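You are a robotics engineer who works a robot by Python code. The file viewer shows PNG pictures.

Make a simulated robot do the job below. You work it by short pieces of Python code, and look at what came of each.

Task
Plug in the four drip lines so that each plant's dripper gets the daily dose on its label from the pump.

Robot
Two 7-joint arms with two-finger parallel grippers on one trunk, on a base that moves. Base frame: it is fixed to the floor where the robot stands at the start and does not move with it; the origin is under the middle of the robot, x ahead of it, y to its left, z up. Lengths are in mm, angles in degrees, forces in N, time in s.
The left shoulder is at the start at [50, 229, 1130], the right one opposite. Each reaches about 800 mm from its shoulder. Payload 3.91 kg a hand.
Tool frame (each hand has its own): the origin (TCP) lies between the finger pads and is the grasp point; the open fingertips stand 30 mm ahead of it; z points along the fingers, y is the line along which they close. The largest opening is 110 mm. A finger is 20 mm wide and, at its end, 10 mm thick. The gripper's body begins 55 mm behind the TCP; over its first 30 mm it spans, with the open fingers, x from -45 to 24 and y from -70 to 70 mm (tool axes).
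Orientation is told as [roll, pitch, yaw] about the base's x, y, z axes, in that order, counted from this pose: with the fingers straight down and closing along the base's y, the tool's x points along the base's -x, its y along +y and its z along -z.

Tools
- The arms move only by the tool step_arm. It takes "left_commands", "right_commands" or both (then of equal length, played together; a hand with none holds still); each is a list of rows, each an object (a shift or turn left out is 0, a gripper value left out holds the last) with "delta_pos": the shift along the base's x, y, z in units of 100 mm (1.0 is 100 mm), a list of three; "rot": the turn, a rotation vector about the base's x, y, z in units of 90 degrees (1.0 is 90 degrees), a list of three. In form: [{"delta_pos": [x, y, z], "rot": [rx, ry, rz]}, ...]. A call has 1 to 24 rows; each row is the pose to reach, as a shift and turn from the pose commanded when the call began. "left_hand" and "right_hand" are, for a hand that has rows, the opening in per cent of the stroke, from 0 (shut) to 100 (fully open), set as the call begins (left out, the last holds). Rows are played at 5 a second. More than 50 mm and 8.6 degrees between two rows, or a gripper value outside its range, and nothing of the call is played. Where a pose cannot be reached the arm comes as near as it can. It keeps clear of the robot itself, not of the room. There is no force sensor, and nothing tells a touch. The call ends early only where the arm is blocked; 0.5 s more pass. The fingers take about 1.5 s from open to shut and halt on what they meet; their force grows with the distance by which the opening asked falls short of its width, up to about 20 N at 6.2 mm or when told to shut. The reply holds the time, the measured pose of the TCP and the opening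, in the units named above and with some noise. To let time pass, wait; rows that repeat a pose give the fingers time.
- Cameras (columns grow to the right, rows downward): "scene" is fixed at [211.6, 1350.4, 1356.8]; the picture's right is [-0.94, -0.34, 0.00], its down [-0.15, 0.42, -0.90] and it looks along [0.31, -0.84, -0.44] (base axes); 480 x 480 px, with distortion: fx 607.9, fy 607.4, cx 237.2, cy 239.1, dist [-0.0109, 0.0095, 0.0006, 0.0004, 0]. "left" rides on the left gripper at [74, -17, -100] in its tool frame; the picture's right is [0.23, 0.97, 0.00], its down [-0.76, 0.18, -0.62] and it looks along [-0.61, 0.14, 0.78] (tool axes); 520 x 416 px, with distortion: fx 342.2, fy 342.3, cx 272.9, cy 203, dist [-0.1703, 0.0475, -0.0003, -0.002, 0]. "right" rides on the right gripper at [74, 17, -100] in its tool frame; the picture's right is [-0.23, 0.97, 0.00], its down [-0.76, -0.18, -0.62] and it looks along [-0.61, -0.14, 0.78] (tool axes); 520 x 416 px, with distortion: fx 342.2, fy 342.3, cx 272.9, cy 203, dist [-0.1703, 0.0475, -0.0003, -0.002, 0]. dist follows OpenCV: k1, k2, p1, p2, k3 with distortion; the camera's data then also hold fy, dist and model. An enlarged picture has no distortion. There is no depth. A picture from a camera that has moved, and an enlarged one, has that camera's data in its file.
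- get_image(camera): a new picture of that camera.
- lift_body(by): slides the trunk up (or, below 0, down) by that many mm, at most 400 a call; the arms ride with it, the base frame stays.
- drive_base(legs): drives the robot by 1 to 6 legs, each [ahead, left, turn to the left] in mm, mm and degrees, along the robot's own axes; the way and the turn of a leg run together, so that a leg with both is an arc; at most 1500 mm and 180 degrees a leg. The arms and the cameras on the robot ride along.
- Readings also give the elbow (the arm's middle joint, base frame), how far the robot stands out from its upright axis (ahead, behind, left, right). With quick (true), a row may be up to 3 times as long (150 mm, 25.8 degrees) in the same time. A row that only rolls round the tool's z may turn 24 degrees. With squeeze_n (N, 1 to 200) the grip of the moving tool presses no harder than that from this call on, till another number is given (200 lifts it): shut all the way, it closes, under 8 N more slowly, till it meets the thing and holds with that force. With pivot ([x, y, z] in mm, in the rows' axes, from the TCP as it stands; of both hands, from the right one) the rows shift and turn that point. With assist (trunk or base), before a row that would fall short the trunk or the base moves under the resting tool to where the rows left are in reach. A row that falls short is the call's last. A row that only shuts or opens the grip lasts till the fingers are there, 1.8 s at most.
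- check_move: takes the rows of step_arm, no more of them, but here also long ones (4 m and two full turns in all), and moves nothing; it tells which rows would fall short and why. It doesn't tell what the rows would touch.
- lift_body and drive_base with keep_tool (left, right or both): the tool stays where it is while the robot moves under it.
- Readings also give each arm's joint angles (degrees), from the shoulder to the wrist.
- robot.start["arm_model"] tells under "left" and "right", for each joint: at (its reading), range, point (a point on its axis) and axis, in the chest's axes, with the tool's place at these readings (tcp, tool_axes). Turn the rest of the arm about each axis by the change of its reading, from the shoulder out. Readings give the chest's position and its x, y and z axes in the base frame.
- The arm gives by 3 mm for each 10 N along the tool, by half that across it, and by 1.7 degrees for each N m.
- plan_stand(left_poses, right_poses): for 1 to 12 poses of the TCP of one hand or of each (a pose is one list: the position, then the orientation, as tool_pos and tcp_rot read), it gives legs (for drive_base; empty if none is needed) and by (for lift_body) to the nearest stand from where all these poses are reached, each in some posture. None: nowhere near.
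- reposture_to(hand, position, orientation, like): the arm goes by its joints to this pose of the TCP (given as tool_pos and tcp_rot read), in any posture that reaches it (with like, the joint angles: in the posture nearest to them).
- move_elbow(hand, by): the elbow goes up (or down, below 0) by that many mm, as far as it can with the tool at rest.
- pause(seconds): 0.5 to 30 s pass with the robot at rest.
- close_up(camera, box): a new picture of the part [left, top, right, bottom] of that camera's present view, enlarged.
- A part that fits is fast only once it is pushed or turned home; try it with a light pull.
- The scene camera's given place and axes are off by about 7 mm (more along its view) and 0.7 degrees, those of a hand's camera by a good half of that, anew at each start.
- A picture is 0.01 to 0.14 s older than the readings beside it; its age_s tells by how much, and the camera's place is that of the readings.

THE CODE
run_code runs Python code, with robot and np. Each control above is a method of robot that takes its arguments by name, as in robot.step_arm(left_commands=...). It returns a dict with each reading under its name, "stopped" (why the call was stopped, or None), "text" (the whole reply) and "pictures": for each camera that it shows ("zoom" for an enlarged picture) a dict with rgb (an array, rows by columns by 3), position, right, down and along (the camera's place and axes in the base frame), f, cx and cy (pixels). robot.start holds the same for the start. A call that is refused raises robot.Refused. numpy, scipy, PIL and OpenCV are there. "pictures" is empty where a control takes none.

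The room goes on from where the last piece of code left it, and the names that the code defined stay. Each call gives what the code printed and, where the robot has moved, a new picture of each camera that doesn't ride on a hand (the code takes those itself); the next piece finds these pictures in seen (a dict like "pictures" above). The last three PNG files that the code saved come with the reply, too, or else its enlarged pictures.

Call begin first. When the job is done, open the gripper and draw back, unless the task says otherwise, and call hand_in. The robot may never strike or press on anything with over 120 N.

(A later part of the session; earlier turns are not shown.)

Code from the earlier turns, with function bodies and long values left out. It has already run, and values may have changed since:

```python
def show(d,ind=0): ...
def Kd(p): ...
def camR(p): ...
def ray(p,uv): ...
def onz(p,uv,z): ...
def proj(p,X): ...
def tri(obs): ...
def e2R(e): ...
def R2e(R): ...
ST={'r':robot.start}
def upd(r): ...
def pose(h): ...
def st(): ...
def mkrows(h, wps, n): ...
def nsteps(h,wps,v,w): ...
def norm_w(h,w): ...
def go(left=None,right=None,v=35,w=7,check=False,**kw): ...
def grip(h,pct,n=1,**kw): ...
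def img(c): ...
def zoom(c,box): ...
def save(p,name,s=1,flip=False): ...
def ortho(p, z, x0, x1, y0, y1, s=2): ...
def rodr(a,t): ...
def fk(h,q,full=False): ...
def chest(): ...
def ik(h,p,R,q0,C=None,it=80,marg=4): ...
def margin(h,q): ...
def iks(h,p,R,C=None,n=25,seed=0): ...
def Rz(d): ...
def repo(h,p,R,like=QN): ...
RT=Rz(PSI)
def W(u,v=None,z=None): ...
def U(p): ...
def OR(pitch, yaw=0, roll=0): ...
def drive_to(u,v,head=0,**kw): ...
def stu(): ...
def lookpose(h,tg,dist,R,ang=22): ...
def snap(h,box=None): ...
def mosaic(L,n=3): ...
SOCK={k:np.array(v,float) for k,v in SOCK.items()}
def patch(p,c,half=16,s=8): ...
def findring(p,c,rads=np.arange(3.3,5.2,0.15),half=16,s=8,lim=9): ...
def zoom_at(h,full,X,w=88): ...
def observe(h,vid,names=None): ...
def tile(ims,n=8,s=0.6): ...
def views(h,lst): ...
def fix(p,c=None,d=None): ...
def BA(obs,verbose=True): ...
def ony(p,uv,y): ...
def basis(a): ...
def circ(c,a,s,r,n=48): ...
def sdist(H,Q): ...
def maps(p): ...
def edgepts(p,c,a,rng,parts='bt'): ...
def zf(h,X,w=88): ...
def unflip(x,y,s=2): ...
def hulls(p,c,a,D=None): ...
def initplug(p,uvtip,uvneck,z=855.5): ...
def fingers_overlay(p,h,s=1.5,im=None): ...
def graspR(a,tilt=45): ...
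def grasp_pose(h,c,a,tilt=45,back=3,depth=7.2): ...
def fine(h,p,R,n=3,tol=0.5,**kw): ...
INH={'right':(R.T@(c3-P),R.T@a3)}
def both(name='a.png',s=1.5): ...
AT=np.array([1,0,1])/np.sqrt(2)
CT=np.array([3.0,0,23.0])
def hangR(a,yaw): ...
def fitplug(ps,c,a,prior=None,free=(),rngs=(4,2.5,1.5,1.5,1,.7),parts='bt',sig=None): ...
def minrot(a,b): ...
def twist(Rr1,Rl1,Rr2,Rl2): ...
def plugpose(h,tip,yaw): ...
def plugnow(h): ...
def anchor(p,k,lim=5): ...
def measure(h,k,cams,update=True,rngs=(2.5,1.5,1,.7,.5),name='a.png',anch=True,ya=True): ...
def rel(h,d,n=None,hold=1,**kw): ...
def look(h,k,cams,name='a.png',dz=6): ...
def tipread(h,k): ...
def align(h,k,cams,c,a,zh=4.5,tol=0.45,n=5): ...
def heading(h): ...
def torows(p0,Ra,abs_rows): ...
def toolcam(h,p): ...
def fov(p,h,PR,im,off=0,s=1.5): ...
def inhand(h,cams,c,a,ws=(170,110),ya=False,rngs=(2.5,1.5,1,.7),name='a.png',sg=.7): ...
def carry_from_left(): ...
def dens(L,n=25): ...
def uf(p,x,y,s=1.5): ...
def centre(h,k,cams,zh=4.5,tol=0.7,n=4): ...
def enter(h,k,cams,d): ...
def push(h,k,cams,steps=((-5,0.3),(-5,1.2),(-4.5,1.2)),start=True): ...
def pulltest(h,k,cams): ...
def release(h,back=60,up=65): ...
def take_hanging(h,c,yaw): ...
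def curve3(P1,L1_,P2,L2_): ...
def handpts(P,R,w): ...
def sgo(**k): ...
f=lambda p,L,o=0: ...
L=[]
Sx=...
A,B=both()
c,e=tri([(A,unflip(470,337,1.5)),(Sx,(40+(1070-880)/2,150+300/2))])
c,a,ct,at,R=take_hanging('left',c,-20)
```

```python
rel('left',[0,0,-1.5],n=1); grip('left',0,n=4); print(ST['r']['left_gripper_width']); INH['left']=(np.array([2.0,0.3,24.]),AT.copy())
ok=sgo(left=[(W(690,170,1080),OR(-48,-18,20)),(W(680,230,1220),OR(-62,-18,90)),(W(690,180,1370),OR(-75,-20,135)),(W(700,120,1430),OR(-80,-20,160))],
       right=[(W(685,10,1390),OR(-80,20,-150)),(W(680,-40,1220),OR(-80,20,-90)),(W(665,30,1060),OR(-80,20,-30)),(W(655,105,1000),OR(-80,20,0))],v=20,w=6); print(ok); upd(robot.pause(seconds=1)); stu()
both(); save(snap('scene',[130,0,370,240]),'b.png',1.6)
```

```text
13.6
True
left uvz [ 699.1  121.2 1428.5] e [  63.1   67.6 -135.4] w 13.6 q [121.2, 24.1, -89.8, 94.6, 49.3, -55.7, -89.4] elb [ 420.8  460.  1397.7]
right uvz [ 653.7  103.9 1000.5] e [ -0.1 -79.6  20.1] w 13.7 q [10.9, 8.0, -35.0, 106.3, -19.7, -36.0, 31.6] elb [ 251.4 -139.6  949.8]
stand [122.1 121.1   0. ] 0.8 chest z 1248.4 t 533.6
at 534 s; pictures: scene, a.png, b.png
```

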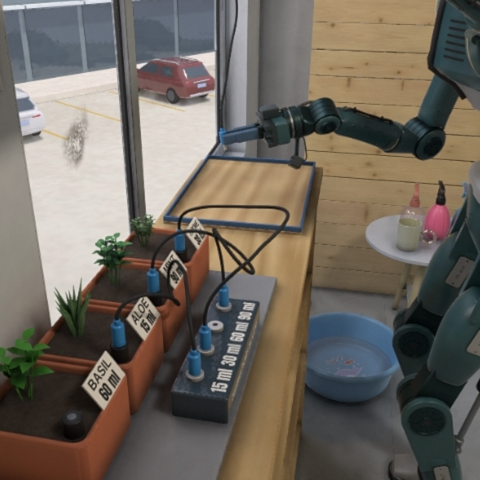

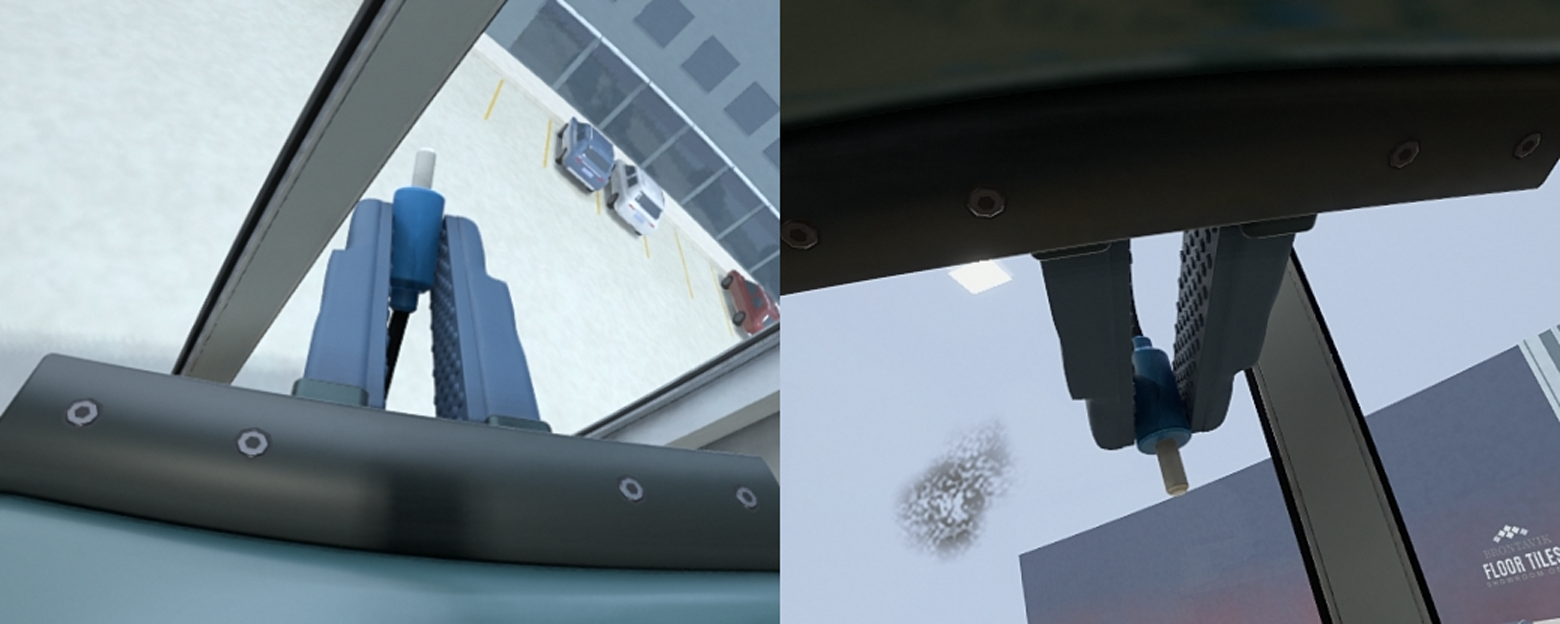

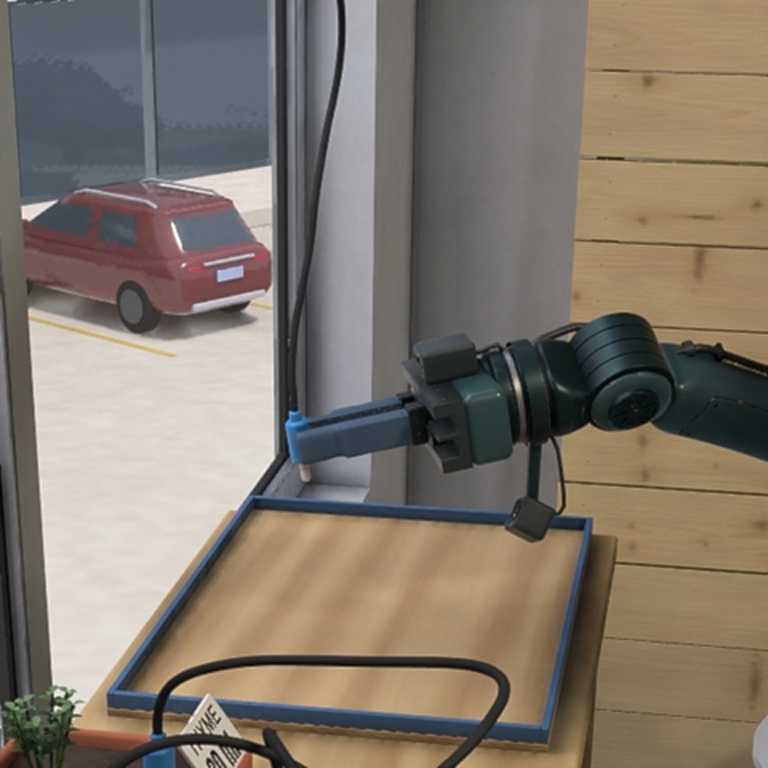

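```python
grip('right',45,n=3); hd=RT@Rz(20)[:,0]; P,R=pose('right')
sgo(right=[(P-hd*80+[0,0,10],R),(W(560,50,1030),OR(-45,20))],v=15); upd(robot.pause(seconds=8)); stu()
A,B=both(); Sx=fix(snap('scene',[170,40,330,200])); save(Sx,'b.png',1.5)
```

```text
left uvz [ 699.7  121.3 1428.9] e [  63.1   67.6 -135.4] w 13.6 q [121.1, 24.1, -89.8, 94.6, 49.3, -55.7, -89.4] elb [ 420.8  460.  1397.7]
right uvz [ 560.8   51.3 1029.8] e [  0.1 -45.   19.9] w 49.7 q [18.1, 13.3, -33.3, 130.1, 7.6, -94.0, 22.4] elb [ 289.2 -165.8  961.7]
stand [122.1 121.1   0. ] 0.8 chest z 1248.4 t 545.6
at 546 s; pictures: scene, a.png, b.png
```

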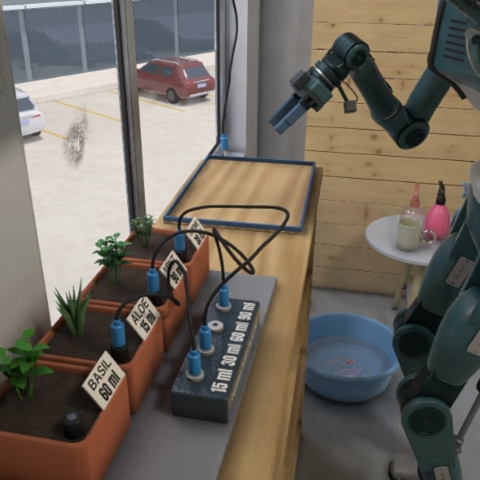

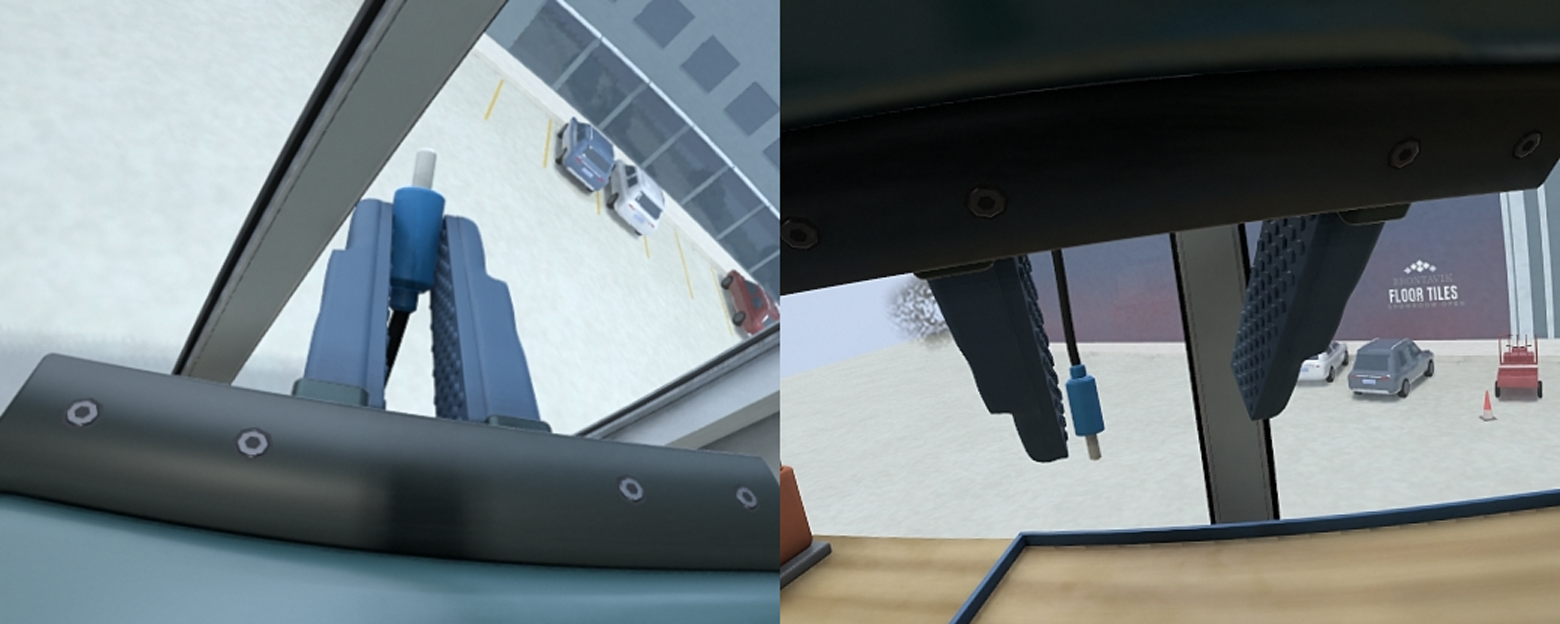

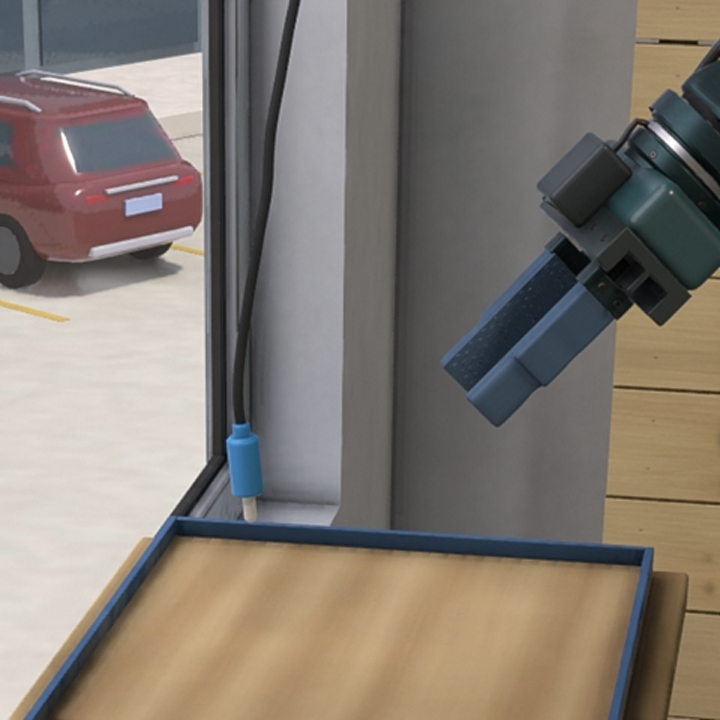

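```python
t,e1=tri([(B,unflip(1095-780,460,1.5)),(Sx,(251/1.5,521/1.5))]); n,e2=tri([(B,unflip(1077-780,366,1.5)),(Sx,(240/1.5,424/1.5))]); a=(t-n)/np.linalg.norm(t-n); c=(t+n)/2-3.5*a; print(U(c),U(a),e1,e2)
c,a,ct,at,R=inhand('right',['right','scene'],c,a,ws=(110,80),rngs=(3,2.5,1.5,1,.7),sg=1.5)
R=hangR(a,15); hd=RT@Rz(15)[:,0]; sgo(right=[(c-R@CT-hd*60,R),(c-R@CT,R)],v=15); upd(robot.pause(seconds=0.7))
c,a,ct,at,R=inhand('right',['right','scene'],c,a,ws=(170,80),sg=1.5,name='b.png')
```

```text
[677.5 114.4 986.3] [-0.1 -0.  -1. ] [0.4 0.4] [0.4 0.4]
[677.8 114.4 986.7] [ -9.6  -6.1 -99.3] (0.048, 259, [[0.0, 0.0, -0.02, -0.09], [-0.27, -0.67, -0.05, 0.07]])
in tool [-60.7  20.3 123.4] [78.4 -2.6 62. ] s_corner -2.0 depth -29.7
[675.6 115.1 985. ] [ -9.   -5.4 -99.5] (0.068, 179, [[-0.0, 0.0, -0.25, -0.09], [1.6, 1.43, 0.21, 0.07]])
in tool [ 3.8  1.1 22.9] [70.3 -0.1 71.1] s_corner 9.4 depth -3.2
at 549 s; pictures: scene, a.png, b.png
```

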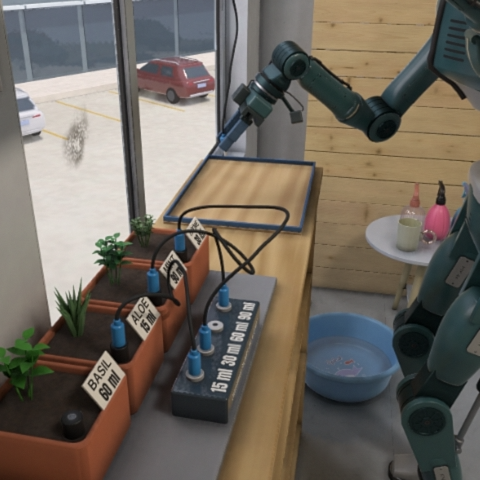

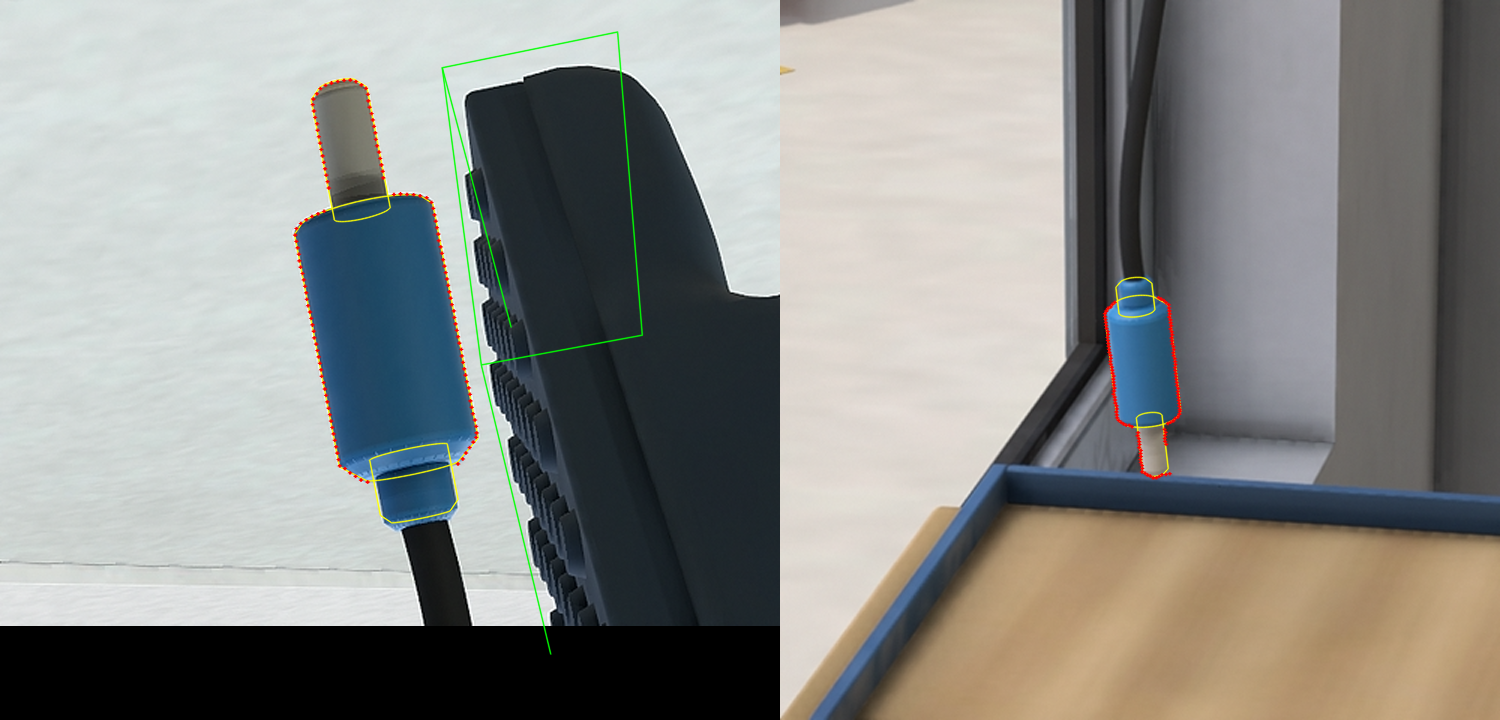

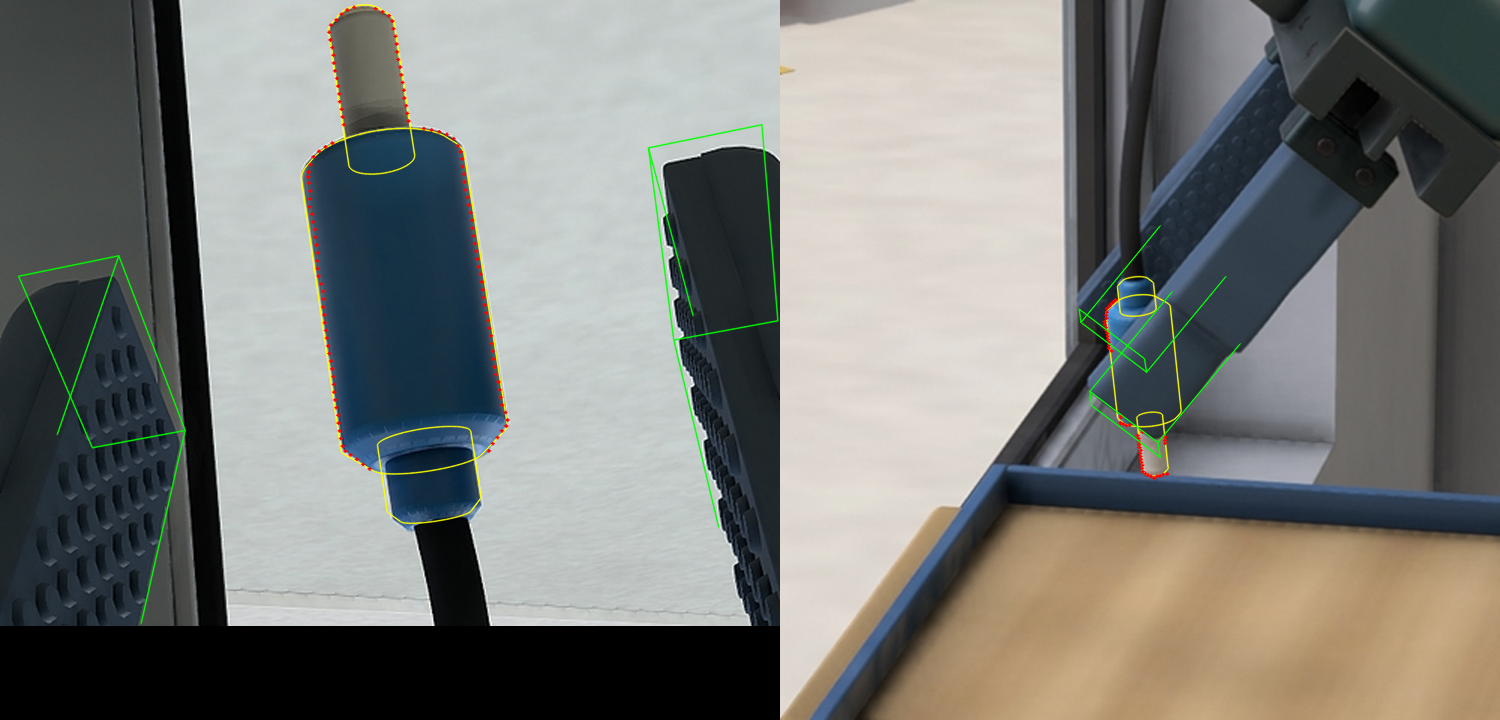

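```python
grip('right',0,n=4); print(ST['r']['right_gripper_width']); INH['right']=(np.array([3.5,0,22.5]),AT.copy())
ok=sgo(right=[(W(650,60,1050),OR(-45,15)),(W(630,20,1100),OR(-50,15)),(W(625,0,1150),OR(-55,15))],left=[(W(690,160,1380),OR(-75,-20,115)),(W(660,230,1270),OR(-65,-18,60)),(W(625,245,1150),OR(-55,-15,0))],v=25,w=6); stu()
if ok:
    upd(robot.lift_body(by=22)); drive_to(0,120); drive_to(0,730); stu(); A,B=both()
```

```text
13.6
OFF left [ 2.9 -0.5 -0.5] 0.3
left uvz [ 627.8  244.1 1149.5] e [  0.2 -55.3 -15.2] w 13.5 q [68.3, 45.0, -64.9, 126.2, 35.4, -77.4, 59.4] elb [ 385.1  559.2 1176.3]
right uvz [ 625.2   -1.  1150.3] e [  0.3 -55.   14.7] w 13.6 q [33.4, 12.3, -20.4, 127.7, 14.7, -98.9, 18.3] elb [ 360.7 -166.3 1007.7]
stand [122.1 121.1   0. ] 0.8 chest z 1253.1 t 557.1
stand [  2.7 120.9   0. ] -0.09999999999999964
stand [  0.8 724.3   0. ] -0.5999999999999996
left uvz [ 506.8  838.  1172.2] e [  0.  -54.9 -16.1] w 13.6 q [69.7, 45.2, -65.5, 126.1, 36.6, -77.5, 59.7] elb [ 274.5 1157.5 1200.2]
right uvz [ 498.7  593.9 1172.1] e [  0.4 -55.   13.7] w 13.6 q [34.2, 12.3, -20.5, 127.7, 15.0, -99.4, 18.7] elb [ 236.3  434.  1031.7]
stand [  0.8 724.3   0. ] -0.6 chest z 1270.8 t 565.9
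at 566 s; pictures: scene, a.png
```

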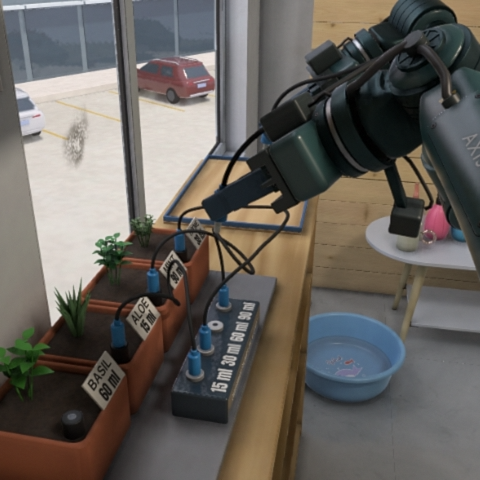

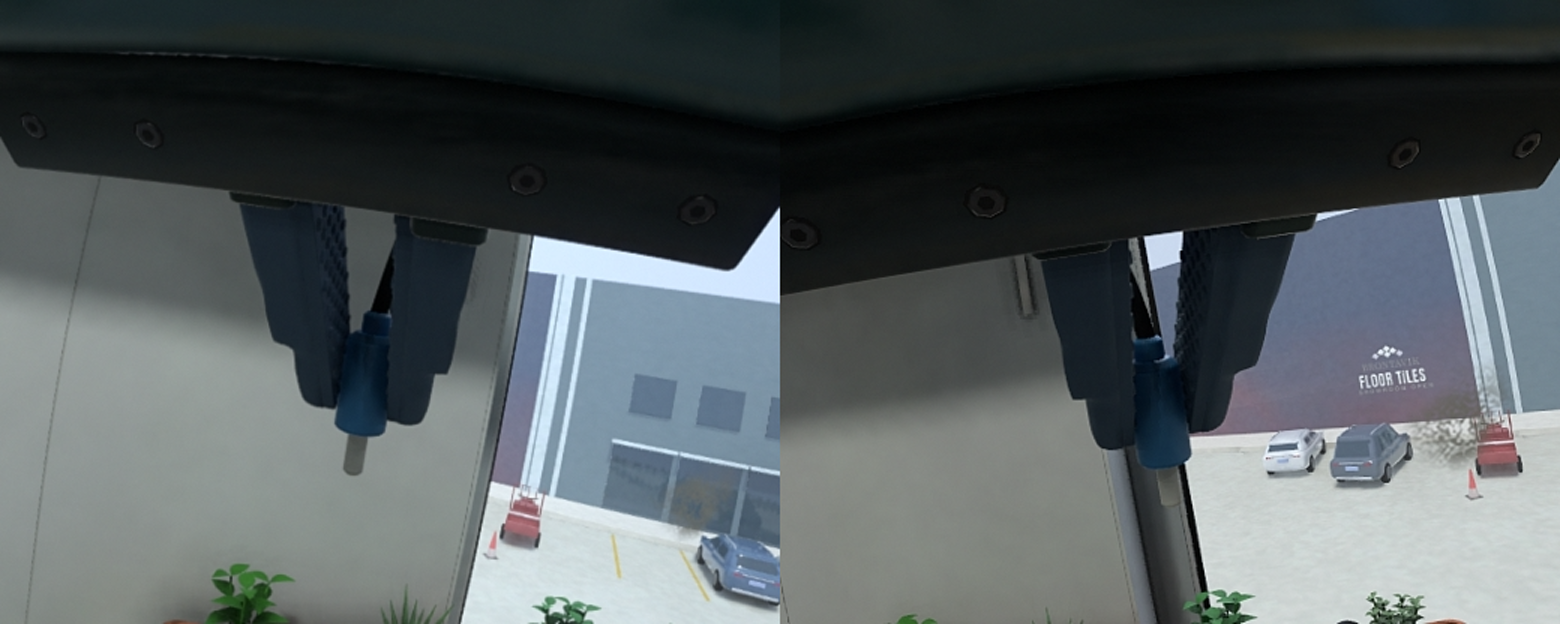

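```python
s=W(SOCK['basil'])
sgo(left=[(W(600,910,1130),OR(-48,-12)),plugpose('left',s+W(-5,5,80),-10),plugpose('left',s+[0,0,25],-10)],right=[(W(520,660,1160),OR(-45,20)),(W(520,685,1150),OR(-38,26)),(W(520,695,1135),OR(-35,30))],v=20); upd(robot.pause(seconds=1)); stu(); both()
CM=['left','scene','right']; look('left','basil',CM,'b.png',dz=20)
```

```text
left uvz [ 647.2  894.5 1009.6] e [ -0.  -45.  -10.2] w 13.6 q [61.6, 35.8, -70.0, 83.9, 37.7, -54.2, 44.1] elb [ 289.7 1117.  1155. ]
right uvz [ 520.3  693.4 1135.3] e [ -0. -35.  30.] w 13.6 q [45.8, 1.3, -29.0, 104.9, 24.1, -107.2, 12.1] elb [ 285.   492.6 1068.1]
stand [  0.9 723.9   0. ] -0.6 chest z 1271.5 t 570.3
at 570 s; pictures: scene, a.png, b.png
```

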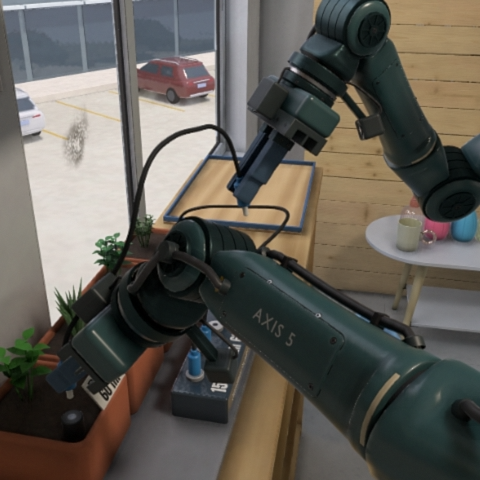

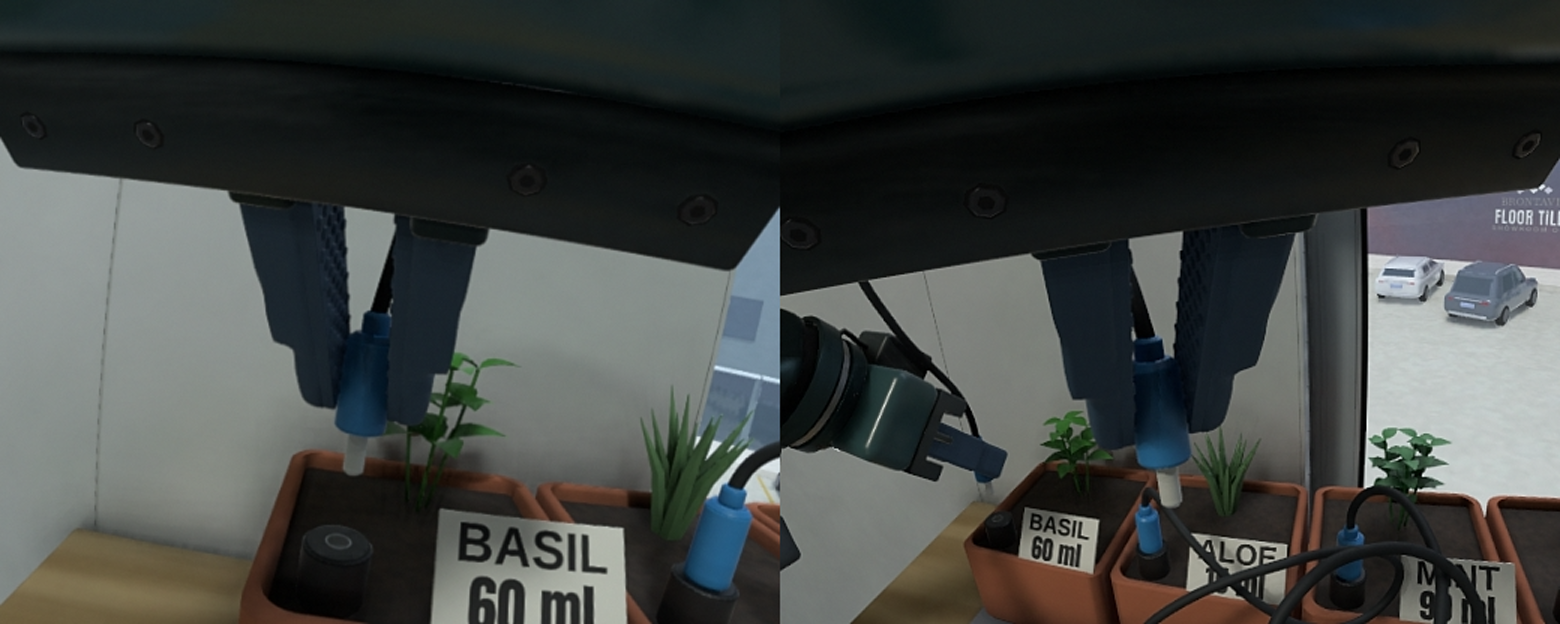

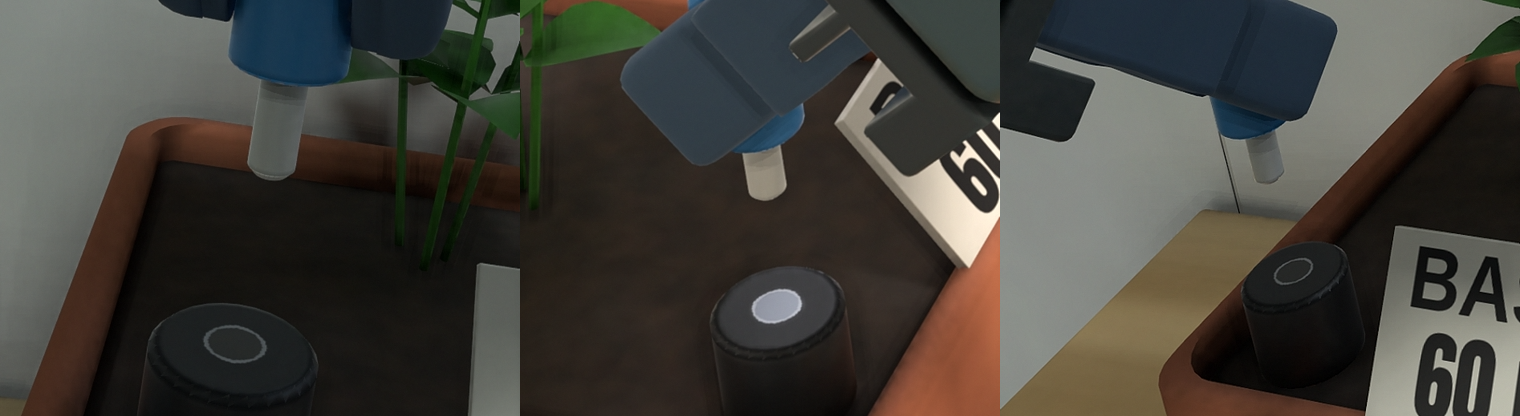

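```python
c,a=measure('left','basil',CM,rngs=(3,2.5,1.5,1,.7,.5),name='c.png')
if np.degrees(np.arccos(-a[2]))>1.2: go(left=plugpose('left',s+[0,0,14],-10),v=10); upd(robot.pause(seconds=0.5))
d=centre('left','basil',CM)
if d is not None: print(enter('left','basil',CM,d))
```

```text
left ring 0.87 [-0.  -0.1  0. ]
   scene ring 0.89 [-0.  -0.1  0.1]
   right ring 0.86 [-1.3  0.8 -0.5]
left basil tip-socket uvz [-1.01, -0.84, 23.54] tilt deg [-0.5  0.1] in tool [ 1.5  1.4 23.8] 45.5 (0.061, 114, [[-0.01, -0.01, -0.03, -0.0], [-0.01, 0.0, 0.07, -0.02], [0.01, 0.0, -0.12, -0.05]])
   left ring 0.87 [-0.  -0.1  0. ]
   scene ring 0.89 [-0.  -0.1  0.1]
   right ring 0.86 [-1.3  0.8 -0.5]
left basil tip-socket uvz [-1.01, -0.84, 23.54] tilt deg [-0.5  0.1] in tool [ 1.5  1.4 23.8] 45.5 (0.057, 115, [[-0.01, -0.01, -0.03, -0.01], [-0.01, 0.0, 0.07, -0.03], [0.01, 0.0, -0.11, -0.06]])
   left ring 0.84 [0.1 0.  0.2]
   scene ring 0.87 [-0.  -0.1  0.1]
   right ring 0.85 [-1.3  0.9 -0.5]
left basil tip-socket uvz [0.09, -0.16, 5.66] tilt deg [-0.4  0.1] in tool [ 0.9  1.9 23.1] 45.5 (0.063, 159, [[-0.02, -0.0, -0.06, 0.02], [-0.01, 0.0, 0.12, -0.01], [0.01, -0.0, -0.09, -0.09]])
[-0.1  0.2 -3.3]
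left basil tip-socket uvz [0.95, -1.51, -5.0] tilt deg [-0.5  0.1] in tool [ 1.1  0.4 25.4] 45.8 (0.054, 96, [[-1.18, 1.85, 0.09, 0.03], [0.31, 1.8, 0.02, -0.03], [-0.36, -0.5, -0.11, -0.01]])
-4.996573543769273
at 574 s; pictures: scene, c.png, a.png, b.png
```

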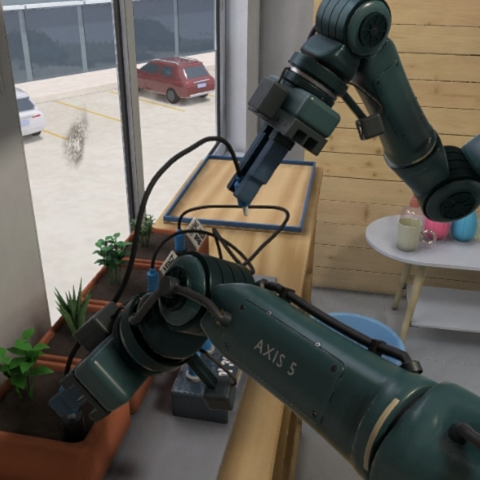

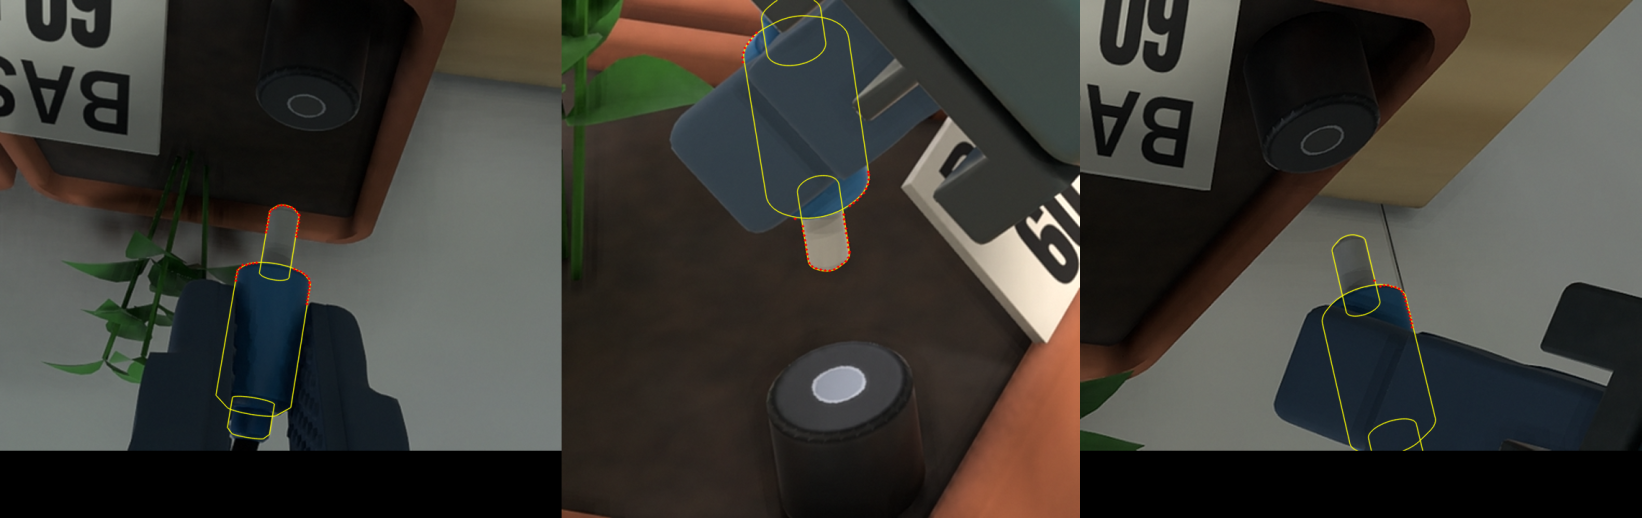

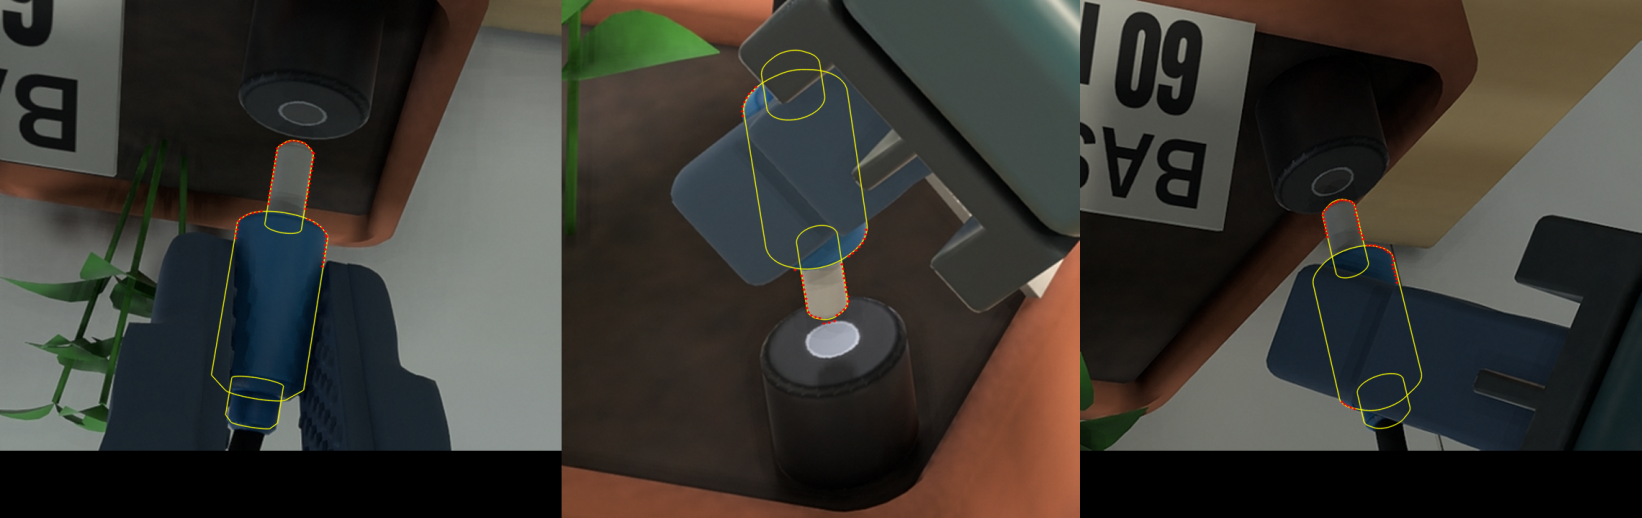

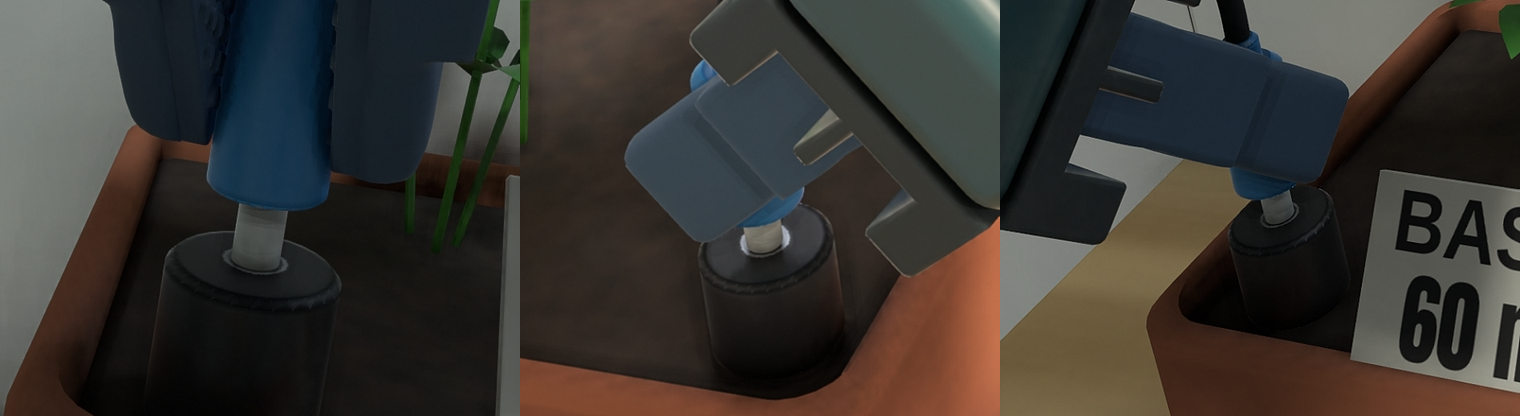

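```python
z=push('left','basil',CM)
if z<-13 and pulltest('left','basil',CM):
    release('left',70,30); upd(robot.pause(seconds=0.5)); both(); stu()
```

```text
{'cmd': -11.0, 'f': 0.8} [ 1.  1. -7.] [ -0.  -45.2 -10.2] 13.6
{'cmd': -16.0, 'f': 2.0} [ 0.1  1.8 -7.9] [ -0.1 -45.3 -10.2] 13.6
{'cmd': -20.5, 'f': 3.2} [ -0.1   0.9 -12.5] [  0.1 -45.3 -10.2] 13.6
left basil tip-socket uvz [0.03, -0.16, -14.88] tilt deg [-1.1  0.2] in tool [ 2.1  1.  25.3] 46.4 (0.04, 43, [[-0.17, 0.18, 0.07, 0.0], [0.25, 0.04, 0.08, 0.0], [-0.26, -0.1, -0.04, 0.0]])
pull [ -0.1   0.9 -12.5] [ -0.2   0.9 -12.4]
left basil tip-socket uvz [0.11, -0.35, -15.12] tilt deg [-1.7  0.3] in tool [ 2.   0.8 25.9] 47.0 (0.05, 56, [[-0.42, 0.11, 0.08, 0.0], [-0.05, 0.06, 0.02, 0.0], [0.04, -0.16, -0.14, 0.0]])
left uvz [ 579.5  909.8 1002.3] e [  0.  -45.  -10.1] w 25.2 q [55.4, 45.6, -69.4, 101.5, 32.0, -57.7, 52.2] elb [ 246.3 1160.9 1145.9]
right uvz [ 521.6  693.  1135.9] e [ -0.  -35.1  30. ] w 13.6 q [45.8, 1.2, -29.0, 104.8, 24.0, -107.1, 12.1] elb [ 286.6  496.4 1069.6]
stand [  0.9 723.9   0. ] -0.6 chest z 1271.1 t 583.9
at 584 s; pictures: scene, b.png, a.png
```

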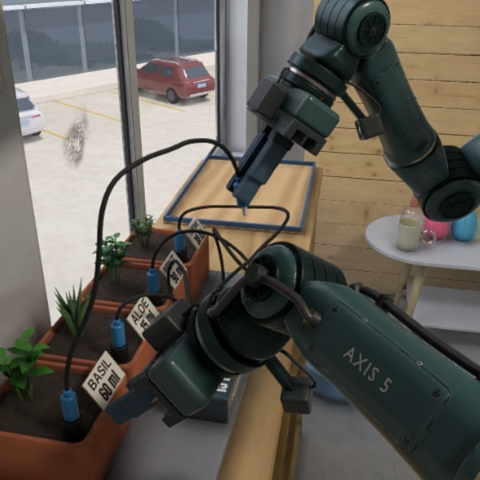

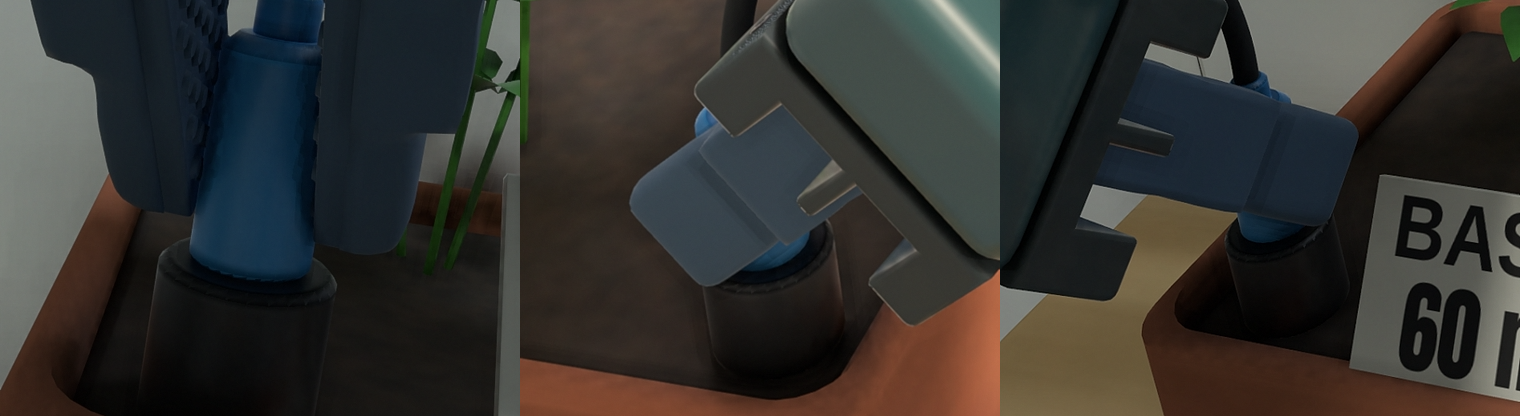

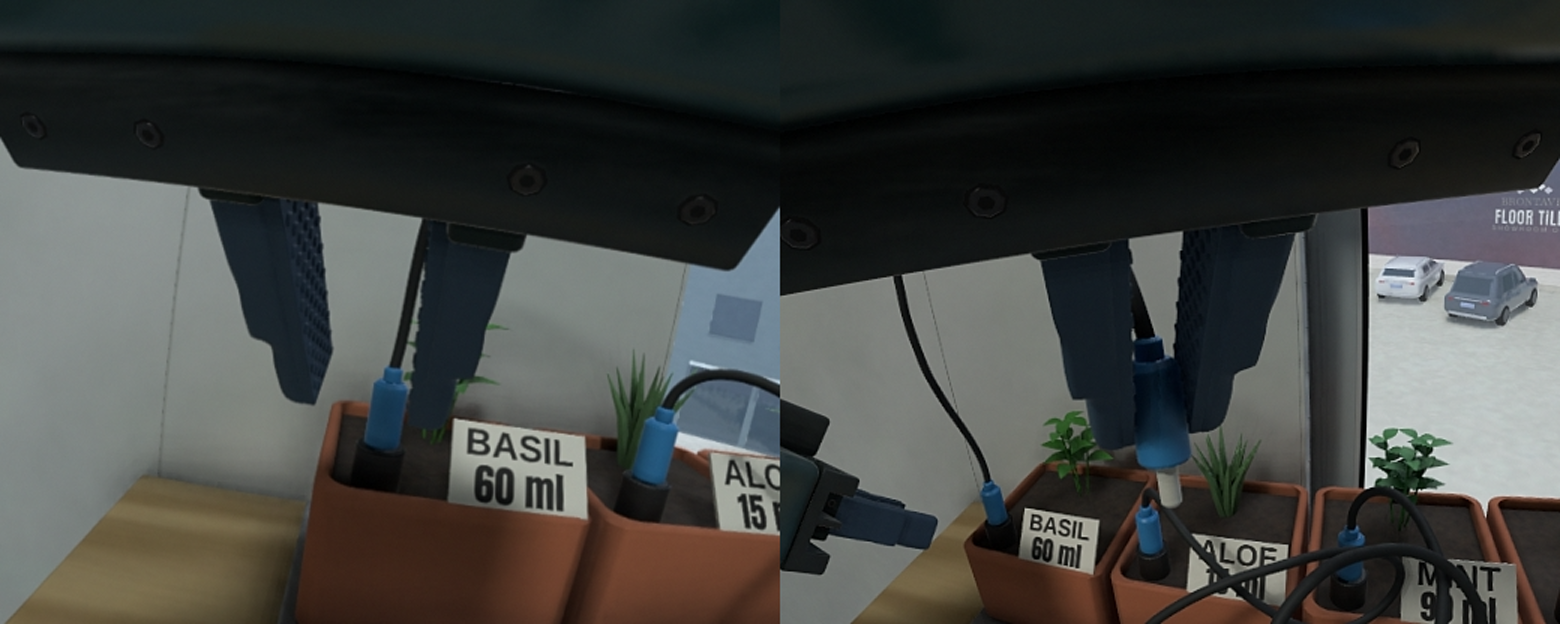

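```python
sgo(left=[(W(500,970,1020),OR(-45,-20)),(W(440,960,1000),OR(-42,-42))],v=25); grip('left',100)
s=W(SOCK['o60'])
ok=sgo(right=[plugpose('right',W(485,735,1100),10),plugpose('right',W(465,725,1040),5),plugpose('right',W(465,700,930),0),plugpose('right',W(475,650,912),0)],v=15); print(ok); upd(robot.pause(seconds=1)); stu(); both(); save(snap('scene',[40,130,380,470]),'b.png',1.6)
```

```text
OFF left [-2.1 -2.5 -0.6] 0.4
OFF right [-0.9 -0.4  2.9] 0.2
True
left uvz [ 438.1  958.  1000.4] e [  0.2 -42.3 -42.3] w 109.6 q [53.0, 75.4, -75.9, 121.8, 63.3, -34.5, 10.3] elb [ 134.5 1247.8 1215.6]
right uvz [460.5 649.9 960.1] e [ -0.1 -45.1   0.2] w 13.6 q [18.3, 15.5, -46.9, 114.2, -9.4, -84.8, 48.5] elb [156.8 423.2 987.4]
stand [  0.9 723.9   0. ] -0.6 chest z 1270.9 t 593.4
at 593 s; pictures: scene, a.png, b.png
```

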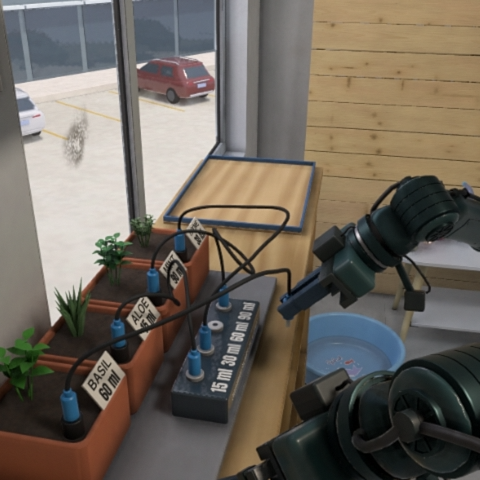

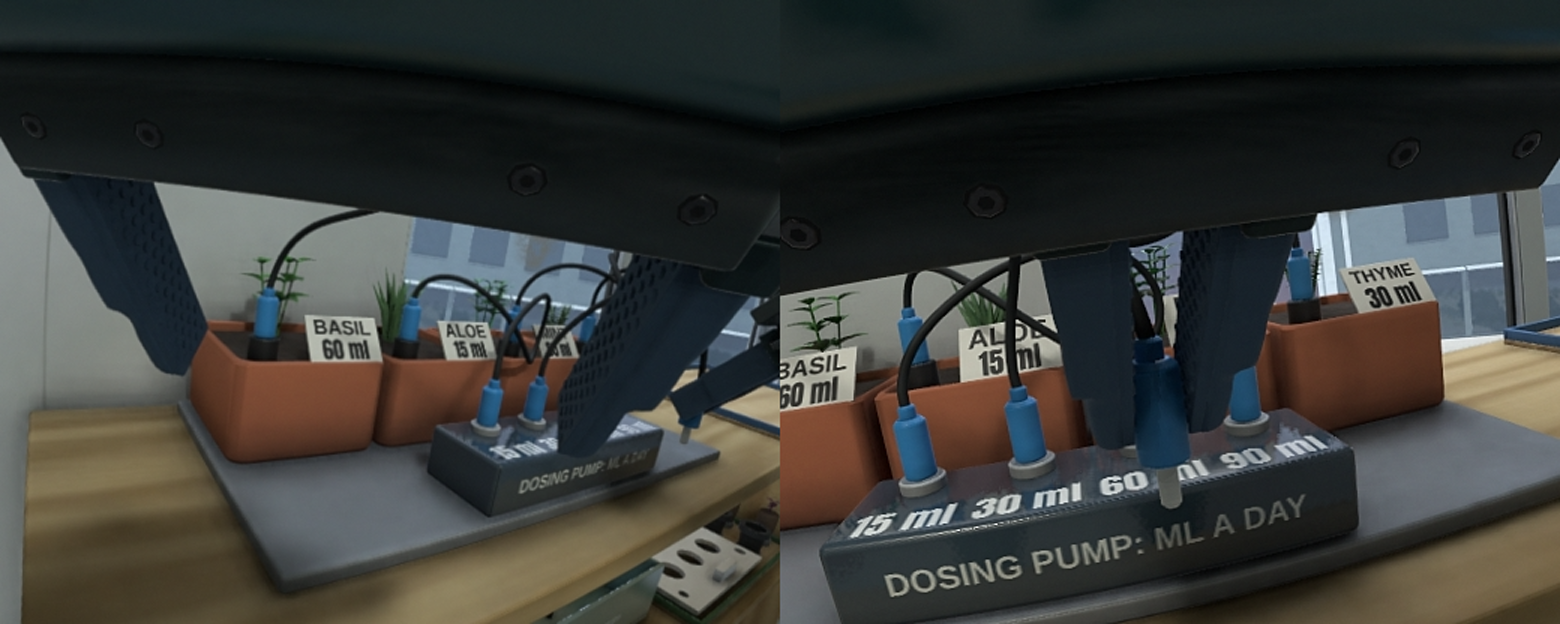

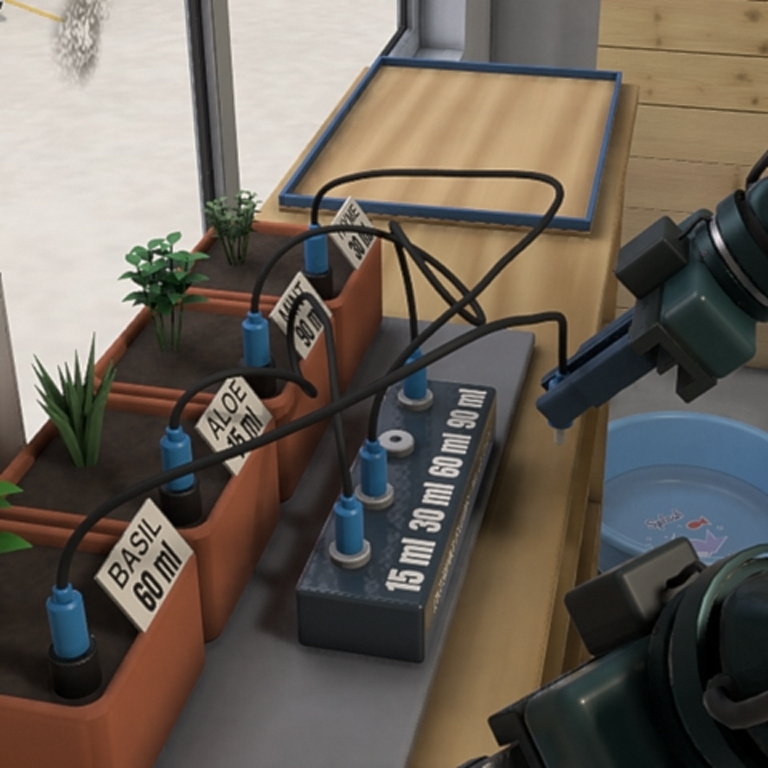

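```python
sgo(left=(W(410,890,985),OR(-42,-45)))
go(right=plugpose('right',W(530,647,911),0),v=6); print(tipread('right','o60')); x1=snap('scene',[110,180,340,410])['rgb']
go(right=plugpose('right',s+[0,0,11],0),v=6); upd(robot.pause(seconds=1)); print(tipread('right','o60')); x2=snap('scene',[110,180,340,410])['rgb']
save(np.hstack([x1,x2]),'b.png',1.6); both(); stu()
```

```text
OFF right [-0.4 -0.3 -3.6] 0.2
[-45.5  -0.2   8.4]
[ 0.5  0.4 11.8]
left uvz [410.4 890.7 986.4] e [  0.1 -41.8 -44.8] w 109.6 q [48.8, 67.0, -75.5, 127.5, 46.5, -41.4, 24.9] elb [ 162.8 1230.6 1184.7]
right uvz [562.1 647.5 956.2] e [ -0.2 -45.1  -0.4] w 13.6 q [29.7, 10.2, -42.2, 93.6, -3.1, -75.5, 43.8] elb [ 213.   451.7 1009.3]
stand [  0.9 723.9   0. ] -0.6 chest z 1270.9 t 600.1
at 600 s; pictures: scene, b.png, a.png
```

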